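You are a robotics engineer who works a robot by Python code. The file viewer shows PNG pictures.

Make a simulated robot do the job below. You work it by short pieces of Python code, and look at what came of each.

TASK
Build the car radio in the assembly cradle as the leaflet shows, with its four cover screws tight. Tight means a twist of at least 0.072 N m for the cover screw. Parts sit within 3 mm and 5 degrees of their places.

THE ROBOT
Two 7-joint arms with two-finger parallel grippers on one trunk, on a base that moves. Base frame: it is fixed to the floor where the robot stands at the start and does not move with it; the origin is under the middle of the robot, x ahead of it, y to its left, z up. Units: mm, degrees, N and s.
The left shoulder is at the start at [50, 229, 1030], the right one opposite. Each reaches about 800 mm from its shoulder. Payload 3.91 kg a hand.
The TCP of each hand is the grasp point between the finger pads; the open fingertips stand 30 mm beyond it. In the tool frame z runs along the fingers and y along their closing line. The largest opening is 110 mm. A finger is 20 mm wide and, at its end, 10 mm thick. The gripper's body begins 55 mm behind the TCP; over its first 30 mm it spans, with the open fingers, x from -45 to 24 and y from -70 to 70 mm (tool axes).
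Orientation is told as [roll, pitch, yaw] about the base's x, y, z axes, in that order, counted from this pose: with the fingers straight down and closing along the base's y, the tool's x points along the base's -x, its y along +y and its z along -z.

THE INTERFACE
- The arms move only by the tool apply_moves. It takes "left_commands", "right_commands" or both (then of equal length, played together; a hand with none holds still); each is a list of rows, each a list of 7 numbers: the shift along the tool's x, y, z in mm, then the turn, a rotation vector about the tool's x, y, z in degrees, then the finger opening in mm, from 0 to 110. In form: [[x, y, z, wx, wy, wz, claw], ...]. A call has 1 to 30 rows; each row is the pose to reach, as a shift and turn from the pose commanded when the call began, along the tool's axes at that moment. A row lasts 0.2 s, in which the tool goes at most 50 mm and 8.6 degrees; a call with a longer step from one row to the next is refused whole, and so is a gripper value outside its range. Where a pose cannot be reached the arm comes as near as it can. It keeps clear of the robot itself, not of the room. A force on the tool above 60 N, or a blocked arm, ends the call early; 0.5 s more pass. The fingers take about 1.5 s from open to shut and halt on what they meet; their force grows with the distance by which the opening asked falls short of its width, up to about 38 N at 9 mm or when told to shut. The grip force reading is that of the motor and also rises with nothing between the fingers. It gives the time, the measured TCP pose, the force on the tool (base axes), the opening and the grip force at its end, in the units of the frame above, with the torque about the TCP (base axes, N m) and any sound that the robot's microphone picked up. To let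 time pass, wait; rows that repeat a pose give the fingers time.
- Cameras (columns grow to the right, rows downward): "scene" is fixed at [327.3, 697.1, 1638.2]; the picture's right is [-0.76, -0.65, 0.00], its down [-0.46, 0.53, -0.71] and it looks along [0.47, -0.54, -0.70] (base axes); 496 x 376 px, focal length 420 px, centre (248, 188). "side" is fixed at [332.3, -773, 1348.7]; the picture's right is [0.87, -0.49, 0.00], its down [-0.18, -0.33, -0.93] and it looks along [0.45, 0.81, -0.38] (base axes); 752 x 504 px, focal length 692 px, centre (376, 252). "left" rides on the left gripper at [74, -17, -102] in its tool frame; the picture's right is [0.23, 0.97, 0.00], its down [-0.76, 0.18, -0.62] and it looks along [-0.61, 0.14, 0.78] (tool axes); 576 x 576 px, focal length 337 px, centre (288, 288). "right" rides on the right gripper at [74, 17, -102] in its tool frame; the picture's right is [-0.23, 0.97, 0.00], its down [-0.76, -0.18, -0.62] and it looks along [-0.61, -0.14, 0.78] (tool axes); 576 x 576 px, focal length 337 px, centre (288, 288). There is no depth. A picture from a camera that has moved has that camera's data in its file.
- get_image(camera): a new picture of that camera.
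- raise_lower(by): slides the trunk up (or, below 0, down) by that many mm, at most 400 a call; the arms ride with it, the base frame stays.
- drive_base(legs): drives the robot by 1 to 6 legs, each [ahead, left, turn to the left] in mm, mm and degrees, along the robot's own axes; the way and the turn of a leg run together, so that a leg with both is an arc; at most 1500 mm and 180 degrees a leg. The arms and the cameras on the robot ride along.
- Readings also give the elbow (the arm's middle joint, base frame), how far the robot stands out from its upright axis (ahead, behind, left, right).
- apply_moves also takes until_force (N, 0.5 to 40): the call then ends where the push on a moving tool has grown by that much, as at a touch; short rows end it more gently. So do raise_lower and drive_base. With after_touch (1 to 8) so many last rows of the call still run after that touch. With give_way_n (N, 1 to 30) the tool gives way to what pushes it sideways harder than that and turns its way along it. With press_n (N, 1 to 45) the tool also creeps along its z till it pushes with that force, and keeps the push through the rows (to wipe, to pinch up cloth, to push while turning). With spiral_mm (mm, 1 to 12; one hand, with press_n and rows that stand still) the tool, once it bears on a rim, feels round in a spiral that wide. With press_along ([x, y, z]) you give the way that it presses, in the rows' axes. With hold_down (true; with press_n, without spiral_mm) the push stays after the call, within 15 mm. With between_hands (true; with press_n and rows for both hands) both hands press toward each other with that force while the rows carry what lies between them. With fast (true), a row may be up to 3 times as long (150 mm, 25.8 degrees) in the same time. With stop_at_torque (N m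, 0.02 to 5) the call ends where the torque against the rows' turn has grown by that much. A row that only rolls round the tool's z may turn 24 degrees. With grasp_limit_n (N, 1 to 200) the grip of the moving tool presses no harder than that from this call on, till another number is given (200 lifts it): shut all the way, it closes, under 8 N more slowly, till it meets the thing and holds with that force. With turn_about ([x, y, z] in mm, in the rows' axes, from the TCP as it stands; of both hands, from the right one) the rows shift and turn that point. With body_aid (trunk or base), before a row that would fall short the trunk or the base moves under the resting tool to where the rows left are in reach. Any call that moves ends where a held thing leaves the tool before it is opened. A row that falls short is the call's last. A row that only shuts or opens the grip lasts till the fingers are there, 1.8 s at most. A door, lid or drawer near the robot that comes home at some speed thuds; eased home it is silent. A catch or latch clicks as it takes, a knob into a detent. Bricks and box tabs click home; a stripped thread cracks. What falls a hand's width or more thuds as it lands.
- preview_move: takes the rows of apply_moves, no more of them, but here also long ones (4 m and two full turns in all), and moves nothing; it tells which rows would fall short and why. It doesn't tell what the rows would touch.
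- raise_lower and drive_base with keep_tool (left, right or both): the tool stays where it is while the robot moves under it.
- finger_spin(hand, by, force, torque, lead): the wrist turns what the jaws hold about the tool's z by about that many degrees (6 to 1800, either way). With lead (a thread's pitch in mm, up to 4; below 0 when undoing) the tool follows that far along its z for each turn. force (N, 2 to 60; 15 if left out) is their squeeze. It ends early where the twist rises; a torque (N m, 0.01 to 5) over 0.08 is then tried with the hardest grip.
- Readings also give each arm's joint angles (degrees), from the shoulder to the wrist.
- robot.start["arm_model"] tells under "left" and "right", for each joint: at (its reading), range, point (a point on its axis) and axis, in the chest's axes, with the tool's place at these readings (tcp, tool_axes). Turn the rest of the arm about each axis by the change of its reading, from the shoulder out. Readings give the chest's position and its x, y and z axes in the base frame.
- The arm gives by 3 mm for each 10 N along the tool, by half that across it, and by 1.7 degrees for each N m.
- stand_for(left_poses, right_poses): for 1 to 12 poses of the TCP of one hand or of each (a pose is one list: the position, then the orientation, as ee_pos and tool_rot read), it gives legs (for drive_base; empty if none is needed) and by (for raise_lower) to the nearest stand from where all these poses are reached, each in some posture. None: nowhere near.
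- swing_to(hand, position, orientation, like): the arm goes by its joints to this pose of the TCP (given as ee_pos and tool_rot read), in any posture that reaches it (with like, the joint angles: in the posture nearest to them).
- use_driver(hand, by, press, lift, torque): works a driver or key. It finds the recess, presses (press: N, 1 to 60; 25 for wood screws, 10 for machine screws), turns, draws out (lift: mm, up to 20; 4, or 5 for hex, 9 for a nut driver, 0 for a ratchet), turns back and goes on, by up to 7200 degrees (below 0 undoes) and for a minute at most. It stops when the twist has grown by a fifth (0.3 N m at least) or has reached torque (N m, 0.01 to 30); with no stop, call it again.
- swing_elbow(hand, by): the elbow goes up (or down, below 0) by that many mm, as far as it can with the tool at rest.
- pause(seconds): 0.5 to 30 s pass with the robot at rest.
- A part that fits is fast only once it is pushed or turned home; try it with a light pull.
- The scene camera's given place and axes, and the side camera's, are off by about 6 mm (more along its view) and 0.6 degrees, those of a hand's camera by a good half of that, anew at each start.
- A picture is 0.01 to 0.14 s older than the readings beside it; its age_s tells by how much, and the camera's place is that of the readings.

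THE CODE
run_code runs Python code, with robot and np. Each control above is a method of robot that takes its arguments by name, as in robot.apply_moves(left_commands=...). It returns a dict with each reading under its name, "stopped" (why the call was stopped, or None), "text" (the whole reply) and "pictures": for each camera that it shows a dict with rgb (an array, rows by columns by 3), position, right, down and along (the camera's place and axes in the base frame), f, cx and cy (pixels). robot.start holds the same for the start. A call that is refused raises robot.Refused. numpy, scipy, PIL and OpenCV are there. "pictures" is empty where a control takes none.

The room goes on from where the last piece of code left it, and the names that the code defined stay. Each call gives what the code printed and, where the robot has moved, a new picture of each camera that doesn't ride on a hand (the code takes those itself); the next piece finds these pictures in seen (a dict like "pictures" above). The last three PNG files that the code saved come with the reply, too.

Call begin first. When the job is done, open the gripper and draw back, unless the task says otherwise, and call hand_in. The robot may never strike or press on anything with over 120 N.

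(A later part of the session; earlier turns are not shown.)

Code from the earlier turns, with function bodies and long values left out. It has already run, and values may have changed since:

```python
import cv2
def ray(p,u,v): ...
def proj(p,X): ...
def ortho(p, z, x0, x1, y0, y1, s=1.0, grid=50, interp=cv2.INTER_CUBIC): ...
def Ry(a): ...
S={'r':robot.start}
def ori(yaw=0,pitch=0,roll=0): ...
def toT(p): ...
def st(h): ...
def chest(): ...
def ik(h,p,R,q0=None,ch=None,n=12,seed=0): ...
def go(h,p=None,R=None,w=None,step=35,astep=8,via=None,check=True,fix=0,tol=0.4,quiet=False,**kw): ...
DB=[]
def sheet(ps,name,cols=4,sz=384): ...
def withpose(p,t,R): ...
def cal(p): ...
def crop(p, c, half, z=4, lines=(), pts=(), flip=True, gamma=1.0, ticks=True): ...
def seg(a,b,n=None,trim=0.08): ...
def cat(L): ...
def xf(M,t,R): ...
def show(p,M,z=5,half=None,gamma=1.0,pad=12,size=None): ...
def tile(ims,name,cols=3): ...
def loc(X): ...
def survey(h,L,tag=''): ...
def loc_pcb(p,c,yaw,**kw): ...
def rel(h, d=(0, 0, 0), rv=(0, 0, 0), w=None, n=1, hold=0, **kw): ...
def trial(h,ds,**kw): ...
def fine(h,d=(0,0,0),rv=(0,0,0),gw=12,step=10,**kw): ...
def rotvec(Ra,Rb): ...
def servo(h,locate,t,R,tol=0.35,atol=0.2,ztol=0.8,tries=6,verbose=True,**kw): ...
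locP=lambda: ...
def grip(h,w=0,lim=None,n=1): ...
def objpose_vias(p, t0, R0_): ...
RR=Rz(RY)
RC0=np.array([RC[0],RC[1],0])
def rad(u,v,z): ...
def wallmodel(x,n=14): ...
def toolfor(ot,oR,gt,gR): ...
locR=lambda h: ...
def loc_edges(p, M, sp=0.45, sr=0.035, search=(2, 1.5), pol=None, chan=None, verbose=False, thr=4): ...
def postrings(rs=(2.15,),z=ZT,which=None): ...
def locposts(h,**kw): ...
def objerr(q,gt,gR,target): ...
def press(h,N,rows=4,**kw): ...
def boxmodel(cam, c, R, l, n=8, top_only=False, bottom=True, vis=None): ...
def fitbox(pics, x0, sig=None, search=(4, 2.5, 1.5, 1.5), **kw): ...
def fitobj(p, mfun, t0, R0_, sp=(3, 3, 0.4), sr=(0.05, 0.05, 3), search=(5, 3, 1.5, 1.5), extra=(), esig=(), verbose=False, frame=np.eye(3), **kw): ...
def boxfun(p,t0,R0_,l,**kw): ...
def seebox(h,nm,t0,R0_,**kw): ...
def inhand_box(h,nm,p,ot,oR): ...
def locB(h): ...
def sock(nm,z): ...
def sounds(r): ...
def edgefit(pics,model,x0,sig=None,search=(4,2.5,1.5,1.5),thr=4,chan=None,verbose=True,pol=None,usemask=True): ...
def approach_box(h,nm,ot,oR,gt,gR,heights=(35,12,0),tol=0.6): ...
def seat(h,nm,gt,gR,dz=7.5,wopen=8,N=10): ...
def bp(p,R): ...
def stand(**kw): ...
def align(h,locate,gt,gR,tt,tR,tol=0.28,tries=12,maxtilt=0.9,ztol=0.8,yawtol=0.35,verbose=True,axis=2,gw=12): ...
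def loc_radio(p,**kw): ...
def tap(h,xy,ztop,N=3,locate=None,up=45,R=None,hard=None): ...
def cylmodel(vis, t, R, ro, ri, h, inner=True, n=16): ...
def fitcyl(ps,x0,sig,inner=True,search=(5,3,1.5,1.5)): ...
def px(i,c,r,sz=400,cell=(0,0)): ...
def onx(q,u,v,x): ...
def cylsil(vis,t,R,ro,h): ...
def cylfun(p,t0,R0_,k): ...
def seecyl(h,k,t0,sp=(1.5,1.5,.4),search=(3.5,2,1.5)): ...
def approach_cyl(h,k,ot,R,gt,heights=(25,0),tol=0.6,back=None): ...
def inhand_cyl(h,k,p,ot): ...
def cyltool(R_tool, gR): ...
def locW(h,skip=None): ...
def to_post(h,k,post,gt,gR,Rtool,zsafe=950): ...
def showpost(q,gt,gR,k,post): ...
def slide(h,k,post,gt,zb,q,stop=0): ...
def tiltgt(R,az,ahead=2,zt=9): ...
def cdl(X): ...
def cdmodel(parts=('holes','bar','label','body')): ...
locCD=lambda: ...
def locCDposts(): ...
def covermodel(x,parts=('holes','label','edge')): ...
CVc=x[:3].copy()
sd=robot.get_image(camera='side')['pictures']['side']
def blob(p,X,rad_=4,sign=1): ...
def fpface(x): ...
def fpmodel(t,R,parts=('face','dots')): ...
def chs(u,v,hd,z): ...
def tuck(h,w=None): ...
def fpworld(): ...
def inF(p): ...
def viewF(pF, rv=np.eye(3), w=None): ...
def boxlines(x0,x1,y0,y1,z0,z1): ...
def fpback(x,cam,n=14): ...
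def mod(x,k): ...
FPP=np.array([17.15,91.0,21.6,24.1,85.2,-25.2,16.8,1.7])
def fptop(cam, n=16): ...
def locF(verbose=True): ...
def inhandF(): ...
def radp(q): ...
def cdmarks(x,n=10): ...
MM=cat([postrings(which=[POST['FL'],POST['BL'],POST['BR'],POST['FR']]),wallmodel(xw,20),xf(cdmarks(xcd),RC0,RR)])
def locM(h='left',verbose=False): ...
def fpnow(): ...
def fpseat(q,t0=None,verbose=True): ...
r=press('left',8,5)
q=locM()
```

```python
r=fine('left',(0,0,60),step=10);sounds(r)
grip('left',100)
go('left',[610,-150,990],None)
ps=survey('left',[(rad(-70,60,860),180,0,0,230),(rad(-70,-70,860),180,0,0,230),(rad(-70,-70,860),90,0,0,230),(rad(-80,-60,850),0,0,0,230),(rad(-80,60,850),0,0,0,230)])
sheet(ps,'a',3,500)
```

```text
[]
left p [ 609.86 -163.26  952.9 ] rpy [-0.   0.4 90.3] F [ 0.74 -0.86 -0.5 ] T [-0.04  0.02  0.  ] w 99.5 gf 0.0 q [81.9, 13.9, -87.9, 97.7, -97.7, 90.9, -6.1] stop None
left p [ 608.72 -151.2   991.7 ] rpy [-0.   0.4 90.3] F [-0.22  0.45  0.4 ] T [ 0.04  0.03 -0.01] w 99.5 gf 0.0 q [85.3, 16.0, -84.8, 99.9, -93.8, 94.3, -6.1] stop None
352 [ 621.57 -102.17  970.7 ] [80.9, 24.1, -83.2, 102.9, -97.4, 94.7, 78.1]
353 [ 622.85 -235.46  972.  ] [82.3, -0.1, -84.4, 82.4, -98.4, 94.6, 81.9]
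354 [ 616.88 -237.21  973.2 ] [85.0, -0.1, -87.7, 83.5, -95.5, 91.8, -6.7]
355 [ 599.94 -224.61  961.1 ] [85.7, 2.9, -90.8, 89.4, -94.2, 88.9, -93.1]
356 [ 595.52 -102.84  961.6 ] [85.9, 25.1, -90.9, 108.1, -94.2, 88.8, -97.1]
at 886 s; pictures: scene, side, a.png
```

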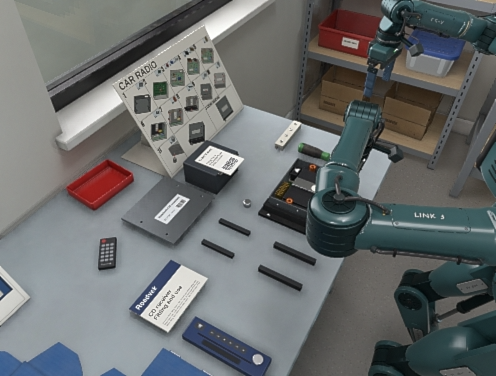

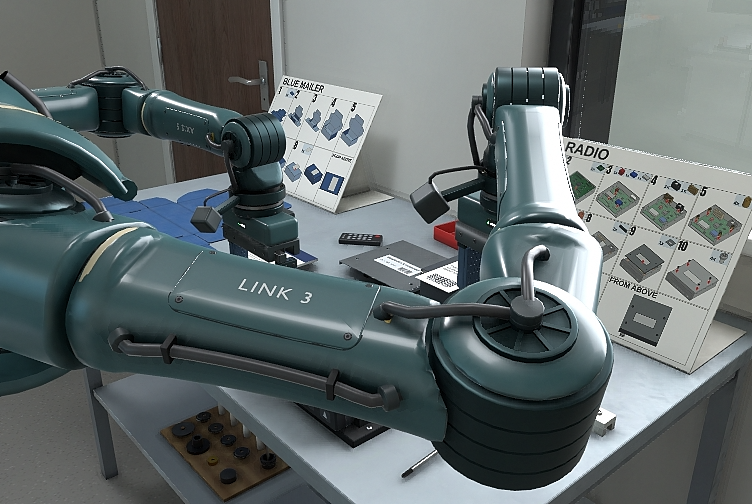

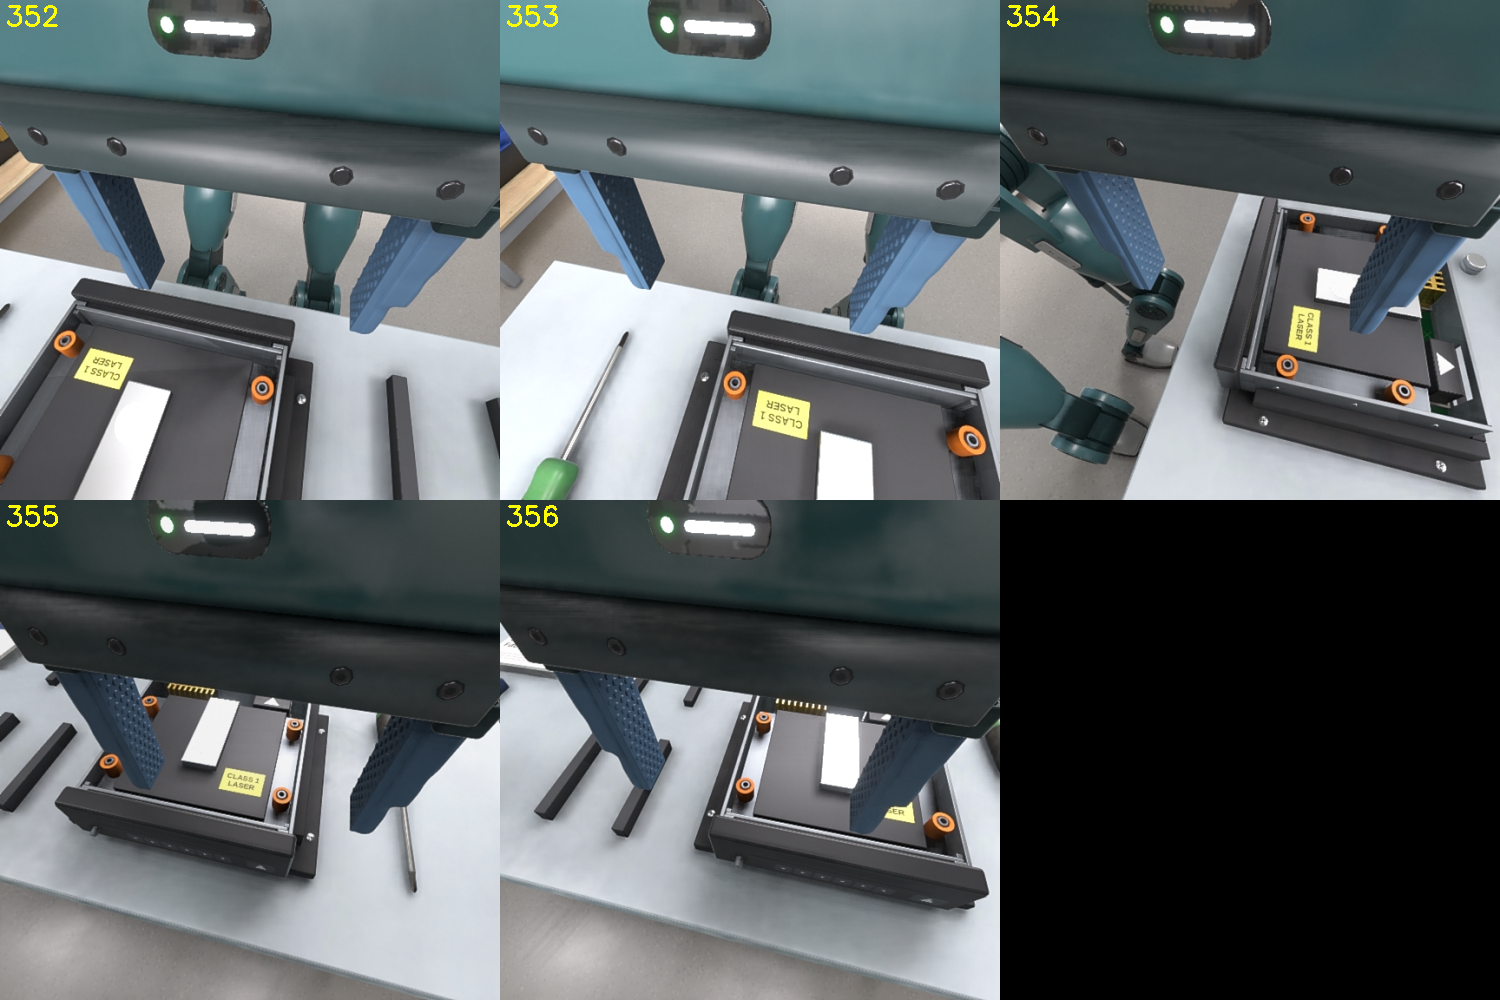

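```python
Q=[loc_edges(cal(p),MM,sp=0.55,search=(2.5,1.5,1.5),verbose=True) for p in ps]
def fpedges(t,R,e,k):
    cam=R.T@(Q[k]['position']-t);xb,yb,xr0,xr1,yr,z0,z1,rr=FPP;z1=e[0]
    L=[seg([xr1-.2,yr,z1-.2],[xr1-.2,-yr,z1-.2],30,.03),seg([xr0,-yr,z1],[xr0,yr,z1],30,.03)]
    if k<3:
        M=fptop(cam);L.append((M[0][64:96],M[1][64:96]))
    return xf(cat(L),t,R)
t,R=fitobj(Q,fpedges,rad(-90.15,0,841.5),RR,sp=(1,.01,3),sr=(.5,.05,.3),extra=[16.8],esig=[0.7],search=(2.5,1.5,1.5),verbose=True,thr=3)
print(RR.T@(t-RC0),rotvec(RR,R),S['x'])
ims=[]
for k,y in [(0,85),(1,-85),(2,-85),(3,-85),(4,85),(4,-85)]:
    ims.append(crop(Q[k],proj(Q[k],rad(-70,y,852)),40,6.2,gamma=0.6))
tile(ims,'a',3)
```

```text
fit [ 0.39  1.12 -0.28  0.   -0.   -0.02] n [148] med px 0.12 inl 0.99
fit [-0.29  0.45 -0.1  -0.    0.    0.02] n [128] med px 0.16 inl 0.96
fit [-0.16  0.89 -0.06  0.01  0.02 -0.01] n [202] med px 0.15 inl 0.90
fit [-0.87  0.12 -0.55 -0.01  0.01  0.01] n [183] med px 0.16 inl 0.92
fit [ 0.43  0.07 -0.16 -0.01  0.01  0.02] n [148] med px 0.10 inl 1.00
fit [-0.27 -0.    0.96 -0.02 -0.01  0.04 15.74] n [89, 88, 92, 59, 60] med px 0.28 inl 0.76
[-90.42   0.   842.46] [-0.02 -0.01  0.04] [-0.27 -0.    0.96 -0.02 -0.01  0.04 15.74]
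at 886 s; pictures: a.png
```

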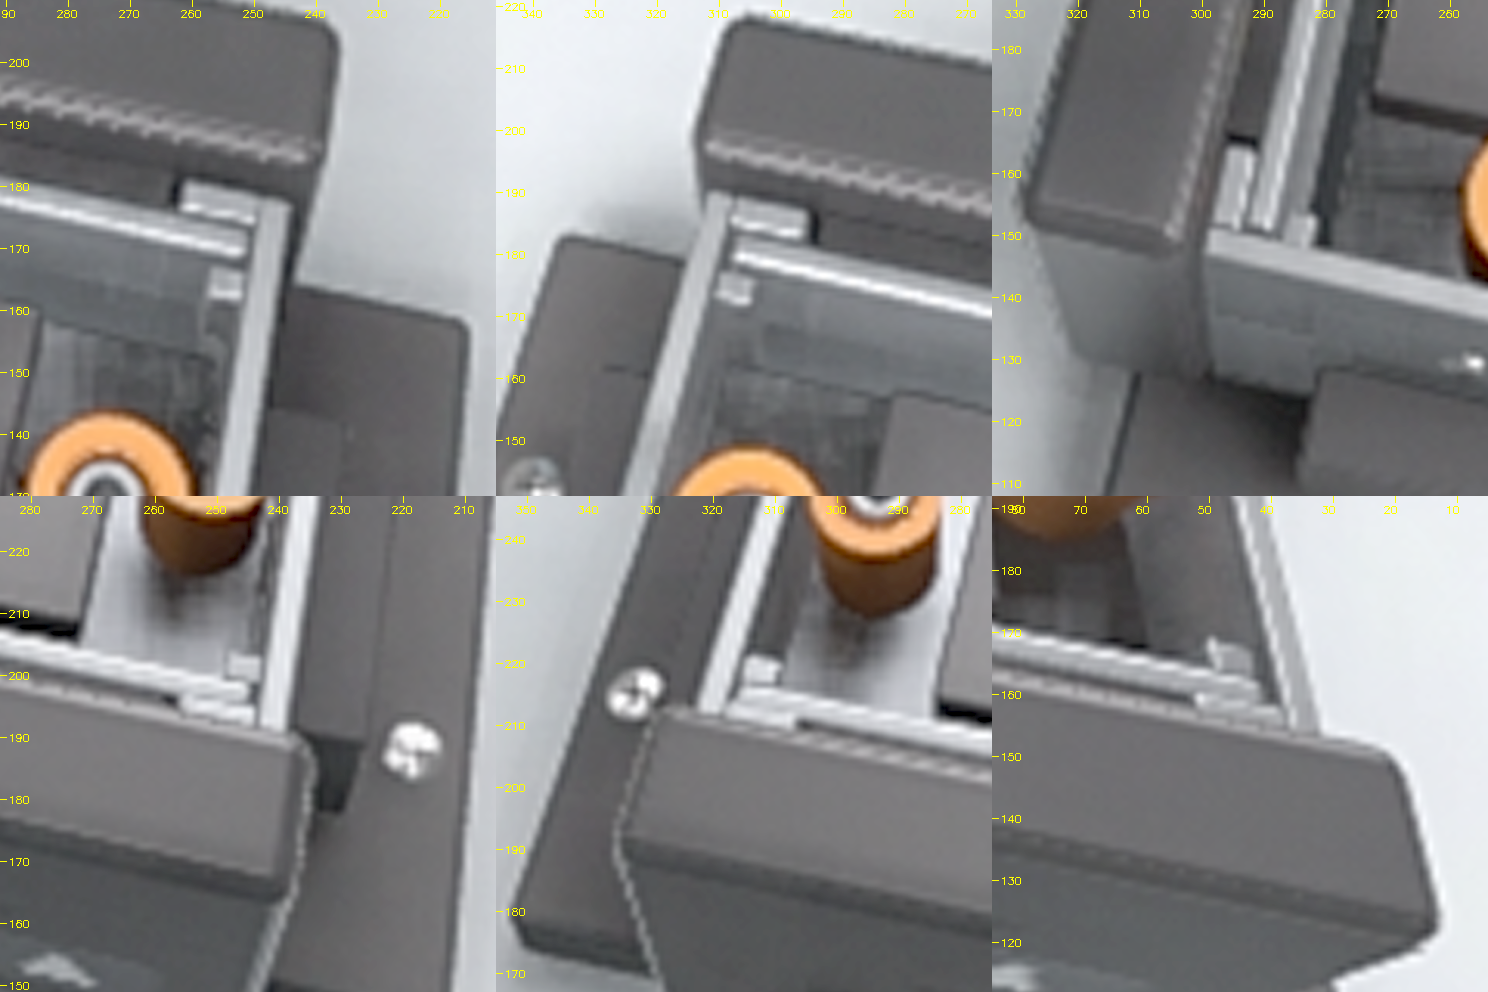

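```python
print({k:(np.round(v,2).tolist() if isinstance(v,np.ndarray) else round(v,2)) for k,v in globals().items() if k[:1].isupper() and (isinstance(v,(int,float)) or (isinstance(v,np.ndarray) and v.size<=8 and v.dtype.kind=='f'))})
c=[]
for p in DB[:60]:
    q=cal(p);X=rad(-72,0,814);uv=proj(q,X);d=X-q['position']
    if d@q['along']>0 and 20<uv[0]<556 and 10<uv[1]<310: c.append((p['id'],(RR.T@(q['position']-RC0)).round().tolist()))
print(c)
print([(p['id'],p['tag']) for p in DB if p['tag']][:80])
```

```text
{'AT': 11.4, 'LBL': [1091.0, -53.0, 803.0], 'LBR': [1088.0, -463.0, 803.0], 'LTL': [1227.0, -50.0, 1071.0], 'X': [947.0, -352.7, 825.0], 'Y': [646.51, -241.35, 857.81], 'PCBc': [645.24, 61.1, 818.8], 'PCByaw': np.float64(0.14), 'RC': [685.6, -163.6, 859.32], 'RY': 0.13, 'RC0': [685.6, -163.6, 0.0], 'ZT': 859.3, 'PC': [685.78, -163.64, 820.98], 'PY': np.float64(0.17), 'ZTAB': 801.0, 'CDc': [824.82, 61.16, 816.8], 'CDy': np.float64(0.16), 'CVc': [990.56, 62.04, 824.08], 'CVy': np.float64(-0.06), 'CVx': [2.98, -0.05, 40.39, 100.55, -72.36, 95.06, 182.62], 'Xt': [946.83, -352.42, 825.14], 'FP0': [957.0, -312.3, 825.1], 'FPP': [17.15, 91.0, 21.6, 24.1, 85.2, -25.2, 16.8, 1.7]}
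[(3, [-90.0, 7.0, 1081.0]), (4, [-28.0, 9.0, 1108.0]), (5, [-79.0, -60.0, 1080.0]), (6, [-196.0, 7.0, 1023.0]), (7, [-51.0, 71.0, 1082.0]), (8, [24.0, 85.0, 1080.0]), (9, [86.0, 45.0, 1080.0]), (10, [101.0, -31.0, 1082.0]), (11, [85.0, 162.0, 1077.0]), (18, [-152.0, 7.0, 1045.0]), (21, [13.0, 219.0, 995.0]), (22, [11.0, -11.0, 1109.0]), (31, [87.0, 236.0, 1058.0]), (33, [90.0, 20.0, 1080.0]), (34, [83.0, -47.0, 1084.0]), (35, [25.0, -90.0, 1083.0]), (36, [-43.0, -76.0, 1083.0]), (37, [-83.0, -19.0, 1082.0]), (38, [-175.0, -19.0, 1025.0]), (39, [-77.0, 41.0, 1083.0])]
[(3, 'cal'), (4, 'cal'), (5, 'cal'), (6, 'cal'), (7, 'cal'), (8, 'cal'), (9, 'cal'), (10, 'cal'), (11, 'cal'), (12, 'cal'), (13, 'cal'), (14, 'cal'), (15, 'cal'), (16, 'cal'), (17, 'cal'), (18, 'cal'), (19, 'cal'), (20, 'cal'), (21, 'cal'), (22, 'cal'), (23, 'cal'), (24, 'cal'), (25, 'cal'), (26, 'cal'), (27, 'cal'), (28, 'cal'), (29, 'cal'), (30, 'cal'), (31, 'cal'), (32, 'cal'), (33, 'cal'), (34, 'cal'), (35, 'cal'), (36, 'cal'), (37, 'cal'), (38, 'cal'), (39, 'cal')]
at 886 s; pictures: none, as the robot has not moved
```

```python
def front(p,u,y0,y1,z0,z1,s=10,gamma=0.6):
    yy=y1-(np.arange(int((y1-y0)*s))+.5)/s;zz=z1-(np.arange(int((z1-z0)*s))+.5)/s
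    X=np.stack([np.full((len(zz),len(yy)),float(u)),np.repeat(yy[None],len(zz),0),np.repeat(zz[:,None],len(yy),1)],-1)@RR.T+RC0
    uv=proj(p,X).astype(np.float32);im=cv2.remap(p['rgb'],uv[...,0]-.5,uv[...,1]-.5,cv2.INTER_CUBIC)
    im=np.ascontiguousarray((255*(im/255.)**gamma).astype(np.uint8))
    for z in range(int(np.ceil(z0/5)*5),int(z1),5):
        r=int((z1-z)*s);cv2.line(im,(0,r),(14,r),(255,255,0),1);cv2.putText(im,str(z),(16,r+4),0,0.4,(255,255,0),1)
        for y in range(int(np.ceil(y0/10)*10),int(y1),10): cv2.drawMarker(im,(int((y1-y)*s),r),(255,0,255),cv2.MARKER_CROSS,5,1)
    for y in range(int(np.ceil(y0/10)*10),int(y1),10): cv2.putText(im,str(y),(int((y1-y)*s)-8,12),0,0.4,(255,255,0),1)
    return im
tile([front(cal(i),-72.3,-100,100,795,865,7) for i in (6,38)],'a',1)
ls=[p['id'] for p in DB if p['id']<70 and (lambda q:(np.array([1150,-260,940])-q['position'])@q['along']>0 and (np.abs(proj(q,[1130,-260,880])-[288,170])<[200,150]).all())(cal(p))]
print(ls)
```

```text
[56, 57, 58, 59, 60]
at 886 s; pictures: a.png
```

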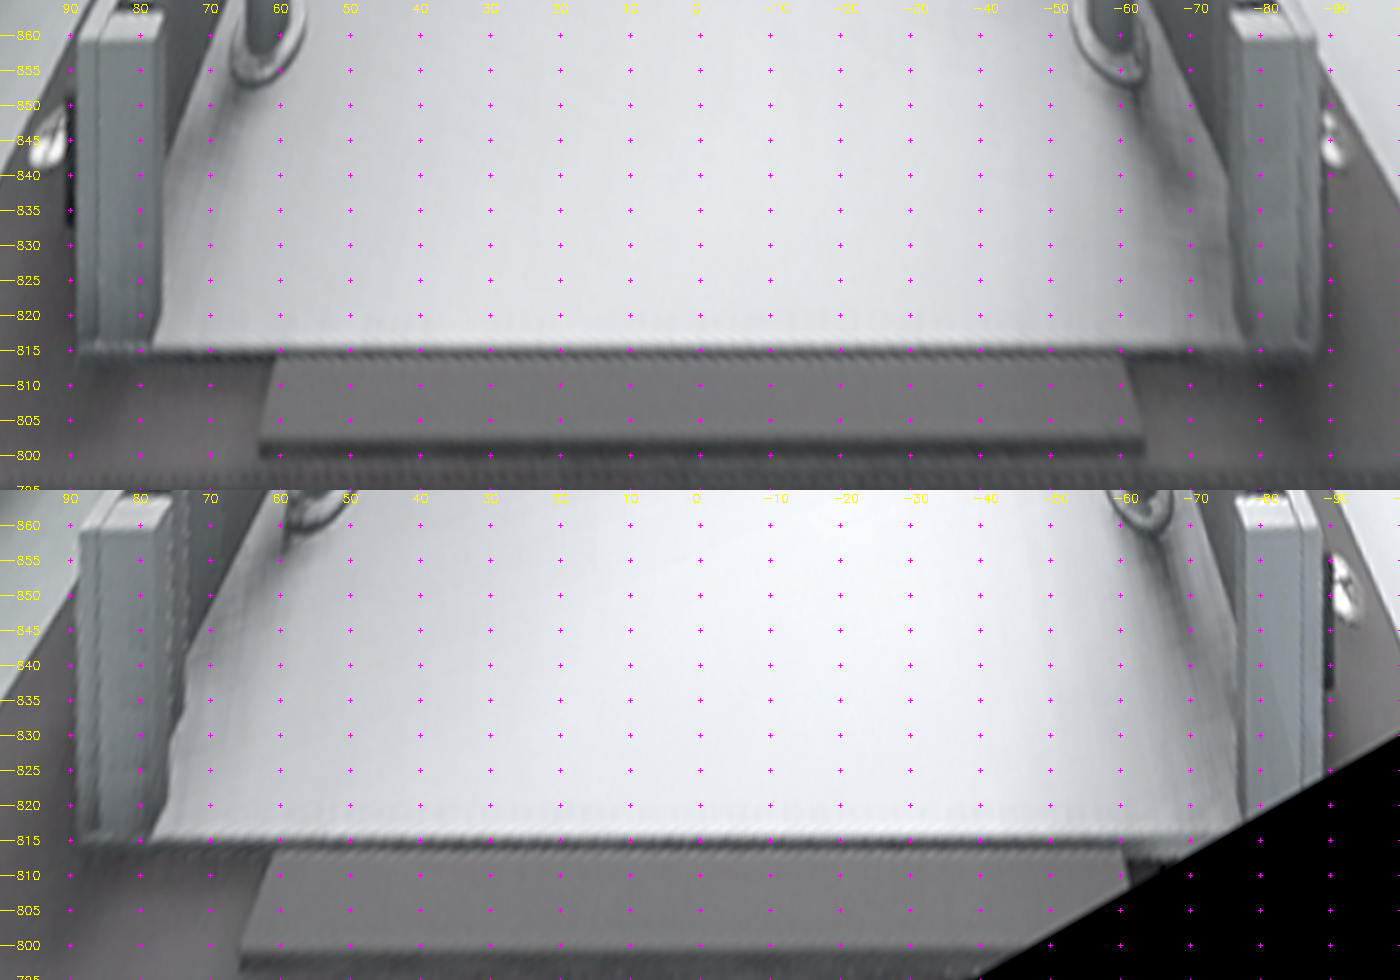

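```python
go('left',rad(-74,0,940),ori(90.13),w=0);grip('left',0)
q=locM();fine('left',rad(-74,0,866.8+30+4)-q['t'],rotvec(q['R'],ori(90.13)))
r=fine('left',(0,0,-7),step=0.6,until_force=3);q=locM();print(RR.T@(q['t']-RC0))
press('left',14,6);q=locM();print(RR.T@(q['t']-RC0))
r=fine('left',(0,0,60),step=10);sounds(r)
```

```text
left p [ 615.41 -166.12  941.3 ] rpy [ 0.1 -0.2 90.4] F [ 0.45  0.72 -0.8 ] T [0.   0.01 0.03] w 31.8 gf 0.1 q [81.5, 13.0, -89.3, 95.5, -98.3, 89.7, -7.1] stop None
left p [ 615.62 -166.06  941.2 ] rpy [ 0.1 -0.2 90.5] F [-0.35  0.28  0.  ] T [ 0.04 -0.02 -0.01] w 15.0 gf 0.1 q [81.5, 13.0, -89.3, 95.5, -98.3, 89.7, -7.1] stop None
STOP stopped in row 11 (left hand): the force on the tool changed by as much as was asked; the commanded pose now lies on the row's line, as far along as the tool got
[-74.55   0.17 897.39]
left p [ 610.98 -163.8   897.5 ] rpy [-0.3  0.3 90.3] F [-1.08  1.75 12.9 ] T [ 0.13  0.05 -0.01] w 0.1 gf 2.5 q [77.3, 13.3, -92.7, 94.8, -103.0, 85.3, -7.3] stop None
[]
[-74.61   0.14 897.1 ]
[]
at 898 s; pictures: scene, side
```

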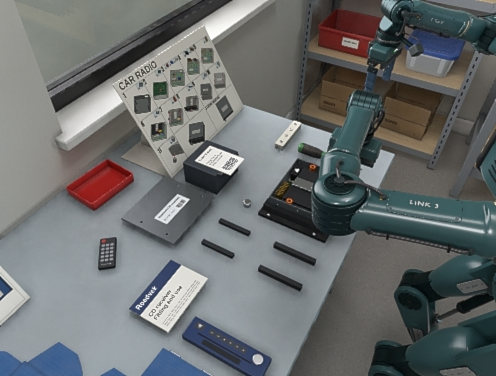

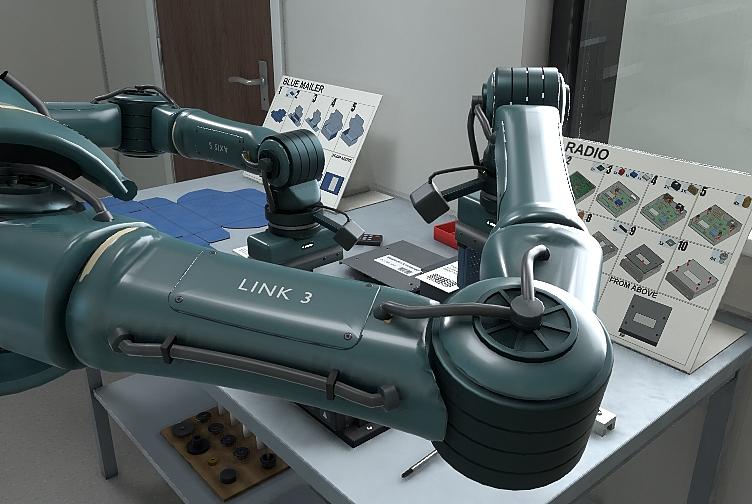

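```python
go('left',[640,60,1020],ori(40),w=100)
c=[]
for p in DB:
    q=cal(p);X=CVc;uv=proj(q,X);d=X-q['position']
    if d@q['along']>0 and 60<uv[0]<516 and 30<uv[1]<310: c.append((p['id'],(q['position']-CVc).round().tolist()))
print(c)
sheet([DB[i] for i,_ in c][:16],'a',4,384)
```

```text
left p [ 641.16   58.73 1017.6 ] rpy [-0.2  0.1 39.9] F [ 0.23 -0.35  0.1 ] T [0.   0.   0.01] w 100.6 gf 0.1 q [88.1, 50.1, -82.7, 108.3, -89.2, 95.8, -82.1] stop None
[(6, [-501.0, -219.0, 199.0]), (19, [-531.0, 6.0, 111.0]), (42, [-189.0, -101.0, 242.0]), (46, [-209.0, 144.0, 188.0]), (47, [-196.0, -23.0, 207.0]), (50, [-283.0, -34.0, 83.0]), (213, [-91.0, -35.0, 264.0]), (214, [30.0, -110.0, 264.0]), (215, [113.0, -7.0, 271.0]), (277, [-111.0, -120.0, 269.0]), (278, [-319.0, -60.0, 123.0]), (279, [110.0, -57.0, 276.0])]
at 899 s; pictures: scene, side, a.png
```

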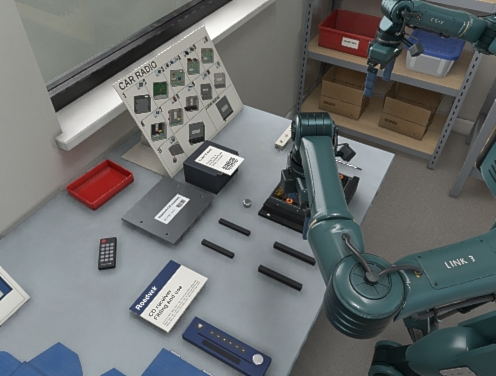

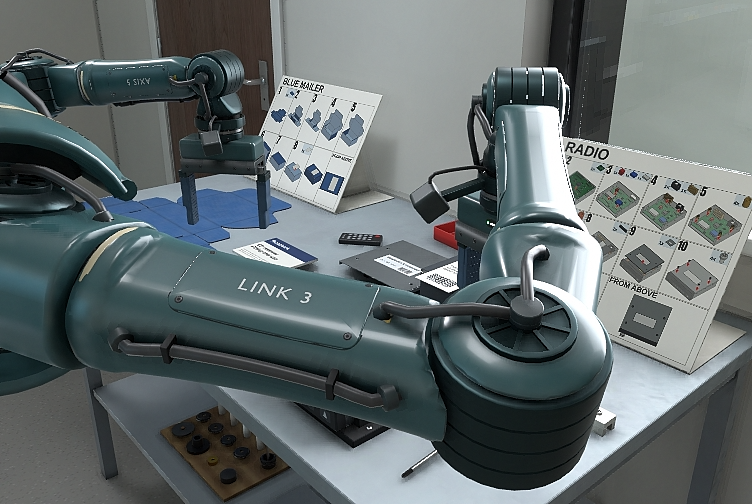

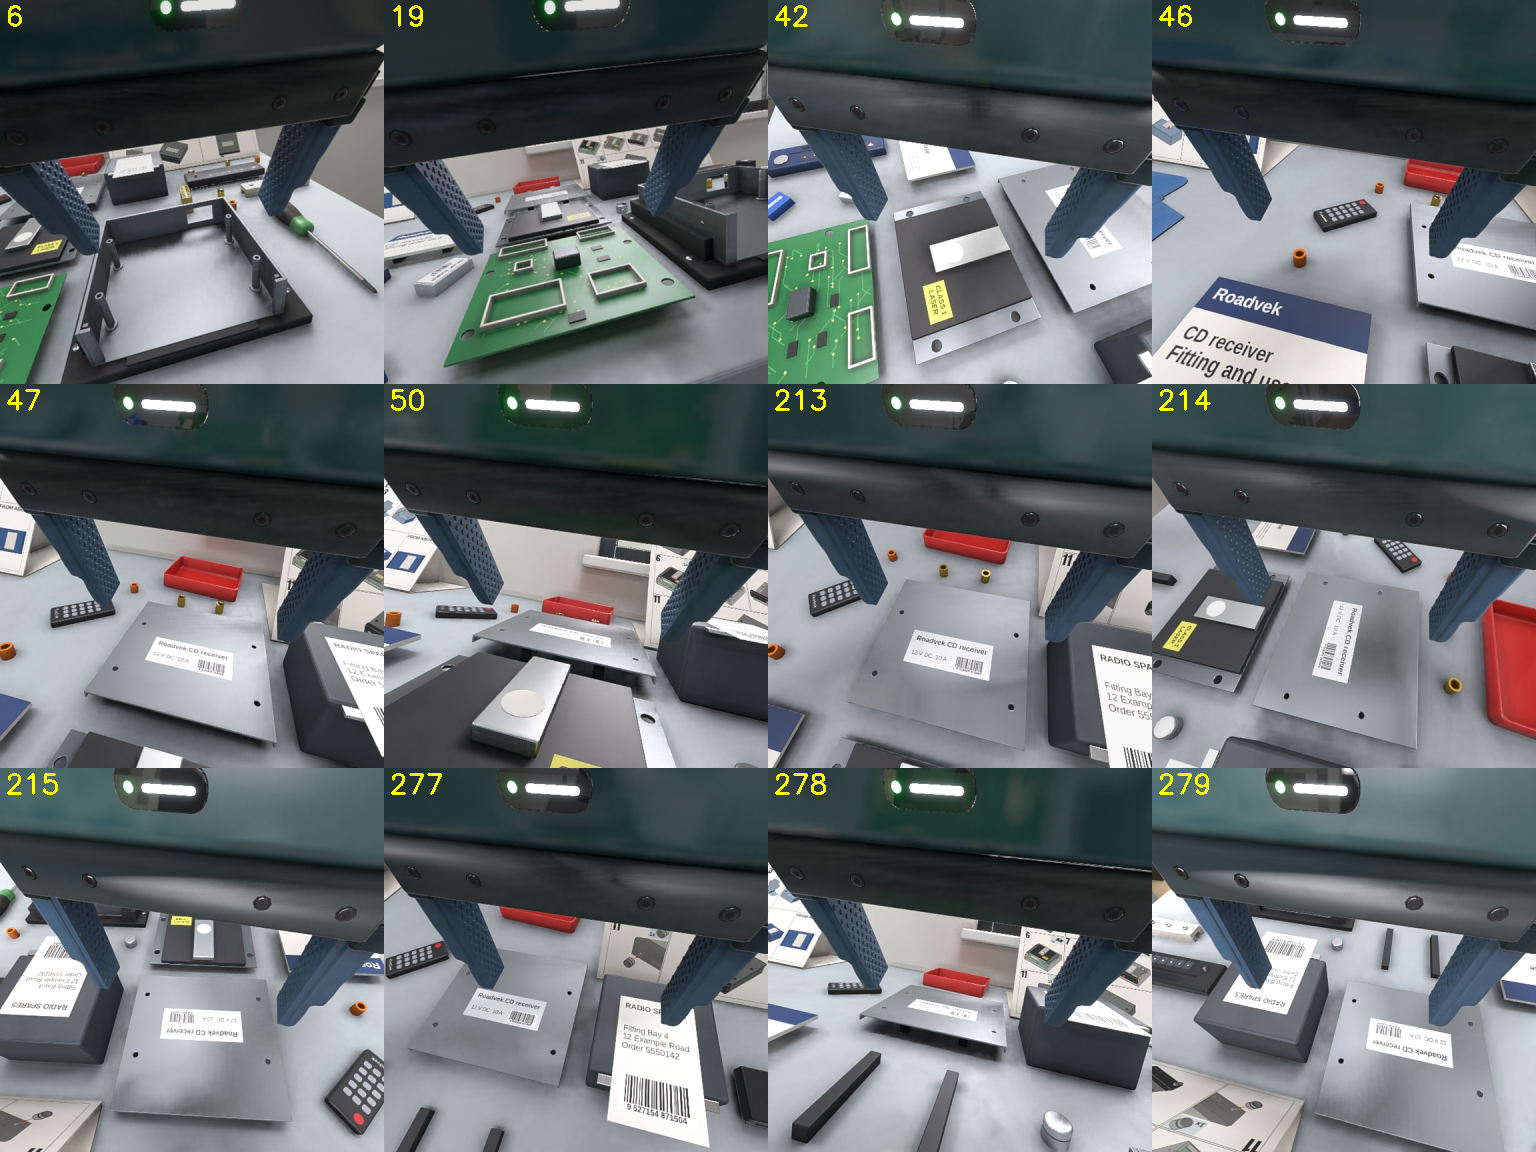

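```python
ims=[]
for i in (278,50):
    p=cal(i);ims.append(crop(p,proj(p,CVc+[-60,0,-5]),(170,55),4.4,gamma=0.6))
tile(ims,'a',1)
ims=[]
for i,off in [(215,[95,0,0]),(214,[0,-91,0])]:
    p=cal(i);ims.append(crop(p,proj(p,CVc+off),(170,55),4.4,gamma=0.6))
tile(ims,'b',1)
def frontT(p,u,y0,y1,z0,z1,s=10,gamma=0.6):
    return front(withpose(p,RC0+RR@p['t'],RR@p['R']),u,y0,y1,z0,z1,s,gamma)
tile([frontT(cal(i),CVc[0]-72.4,-40,165,795,835,7) for i in (278,50,47)],'c',1)
```

```text
at 899 s; pictures: a.png, b.png, c.png
```

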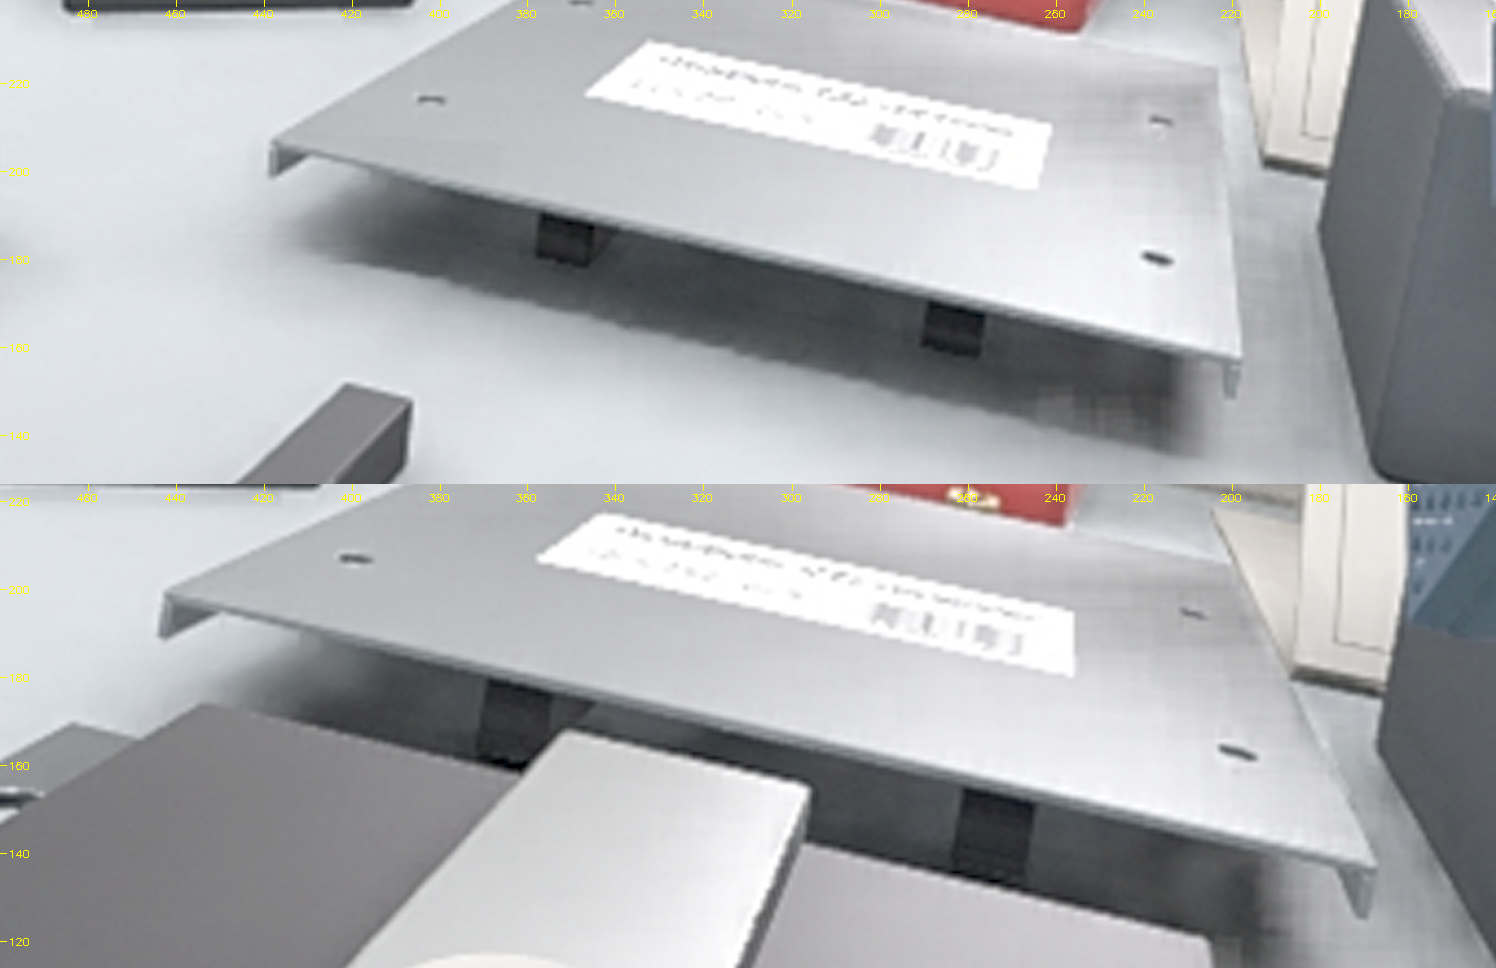

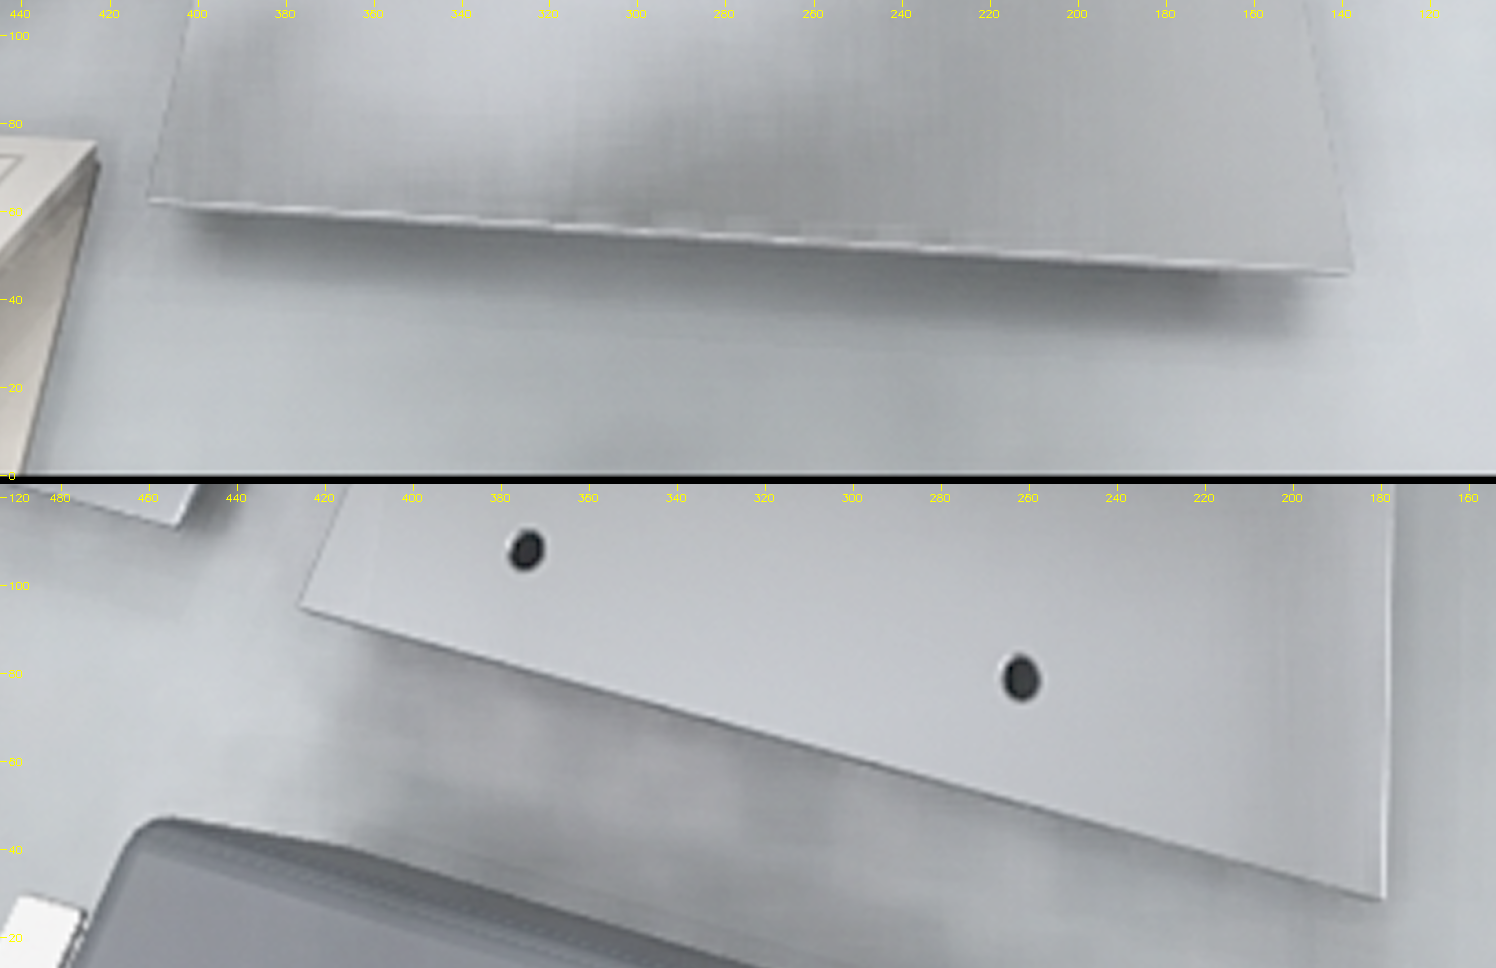

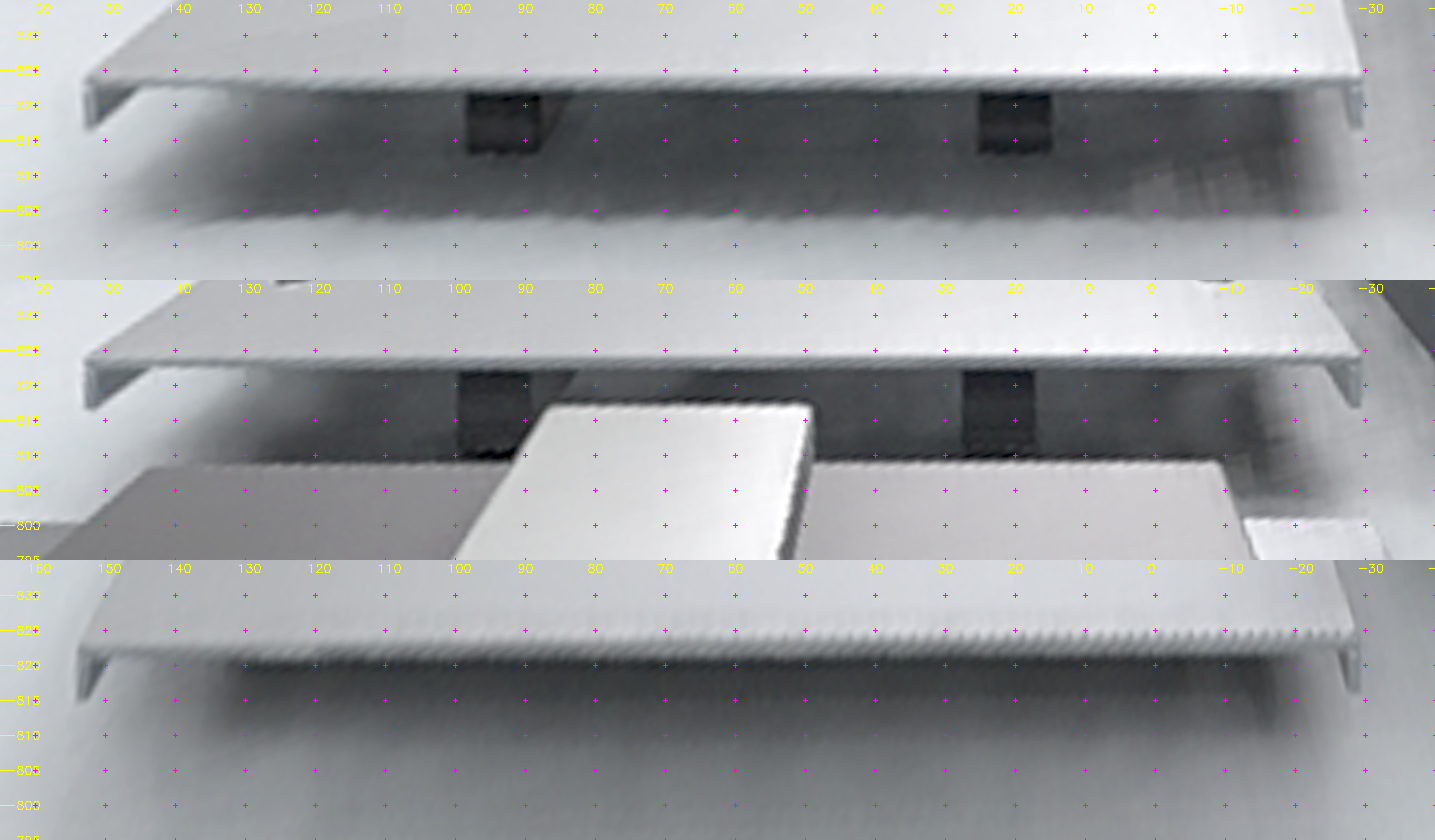

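```python
print(S['r']['stands out'],S['r']['trunk travel left (down, up)'],chest()[0])
def cvposes(c,al,uo,yl,yr,dz=0):
    # c: hole centre on the top face; uo: middle of fingertips from the hole centre; tips' middle 11 under the top
    out={}
    for h,s_,yw in (('left',1,yl),('right',-1,yr)):
        R=Ry(-al)@ori(yw);tip=np.array(c,float)+[uo,s_*101.3,-12+dz];out[h]=(tip-30*R[:,2],R)
    return out
for bu in (275,285):
  for cz in (1050,1100):
    for al,uo in ((10,-42),(15,-45)):
        P=cvposes(CVc,al,uo,270,-270)
        for h,q0 in (('left',[80,10,-90,30,-90,80,150]),('right',[80,10,-90,30,-90,80,150])):
            s=ik(h,*P[h],q0=q0,ch=chs(bu,62,0,cz),n=1);print(bu,cz,al,h,P[h][0].round(),[(np.round(a).tolist(),np.round(b).tolist()) for a,b in s])
```

```text
[493.0, 295.0, 518.0, 558.0] [-402.0, 101.0] [ 202.51 -149.68 1182.1 ]
275 1050 10 left [943. 163. 842.] [([89.0, 2.0, -95.0, 30.0, -91.0, 78.0, 118.0], [636.0, 284.0, 1044.0])]
275 1050 10 right [943. -39. 842.] [([89.0, 2.0, -96.0, 30.0, -90.0, 78.0, 118.0], [635.0, -160.0, 1045.0])]
275 1050 15 left [938. 163. 841.] [([88.0, 9.0, -92.0, 45.0, -98.0, 75.0, 127.0], [634.0, 322.0, 1040.0])]
275 1050 15 right [938. -39. 841.] [([88.0, 9.0, -92.0, 45.0, -98.0, 75.0, 127.0], [634.0, -198.0, 1040.0])]
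275 1100 10 left [943. 163. 842.] [([85.0, 0.0, -98.0, 26.0, -90.0, 73.0, 117.0], [634.0, 274.0, 1069.0])]
275 1100 10 right [943. -39. 842.] [([85.0, 0.0, -98.0, 26.0, -90.0, 73.0, 116.0], [634.0, -149.0, 1069.0])]
275 1100 15 left [938. 163. 841.] [([84.0, 8.0, -96.0, 43.0, -98.0, 69.0, 127.0], [633.0, 316.0, 1068.0])]
275 1100 15 right [938. -39. 841.] [([84.0, 8.0, -96.0, 43.0, -98.0, 69.0, 127.0], [633.0, -191.0, 1068.0])]
285 1050 10 left [943. 163. 842.] [([88.0, 6.0, -91.0, 38.0, -95.0, 79.0, 122.0], [645.0, 305.0, 1040.0])]
285 1050 10 right [943. -39. 842.] [([88.0, 6.0, -91.0, 38.0, -95.0, 79.0, 122.0], [645.0, -180.0, 1040.0])]
285 1050 15 left [938. 163. 841.] [([88.0, 12.0, -90.0, 51.0, -101.0, 76.0, 130.0], [642.0, 335.0, 1037.0])]
285 1050 15 right [938. -39. 841.] [([88.0, 12.0, -92.0, 50.0, -100.0, 76.0, 130.0], [642.0, -211.0, 1039.0])]
285 1100 10 left [943. 163. 842.] [([85.0, 5.0, -96.0, 35.0, -93.0, 73.0, 122.0], [644.0, 297.0, 1070.0])]
285 1100 10 right [943. -39. 842.] [([85.0, 5.0, -97.0, 35.0, -92.0, 73.0, 122.0], [644.0, -172.0, 1070.0])]
285 1100 15 left [938. 163. 841.] [([84.0, 11.0, -93.0, 48.0, -101.0, 71.0, 130.0], [641.0, 329.0, 1065.0])]
285 1100 15 right [938. -39. 841.] [([84.0, 11.0, -93.0, 48.0, -101.0, 71.0, 130.0], [641.0, -205.0, 1065.0])]
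at 899 s; pictures: none, as the robot has not moved
```

```python
P=cvposes(CVc,10,-36,270,-270)
stand(left=[P['left']],right=[P['right']])
sdT=toT(sd)
for px in [(200,450),(150,280),(110,330)]:
    o,d=ray(sdT,*px);n=np.array([-d[1],d[0]])/np.hypot(*d[:2]);b=np.array([253.3,-255.8])
    s=((b-o[:2])@d[:2])/(d[:2]@d[:2]);print(px,'dist from axis',abs((b-o[:2])@n).round(),'z',(o+s*d)[2].round())
tile([ortho(cal(i),801,700,1130,-130,300,1.7,50) for i in (213,46)],'a')
q=loc_radio(cal(354));tile([crop(q,proj(q,rad(-30,-95,835)),(120,60),6,gamma=.6,lines=[[rad(-62,-89.5,z),rad(-62,-99,z),rad(60,-99,z)] for z in (838,)])],'b')
```

```text
none legs: None
by: None
(200, 450) dist from axis 150.0 z 932.0
(150, 280) dist from axis 126.0 z 1108.0
(110, 330) dist from axis 89.0 z 1064.0
at 899 s; pictures: scene, side, a.png, b.png
```

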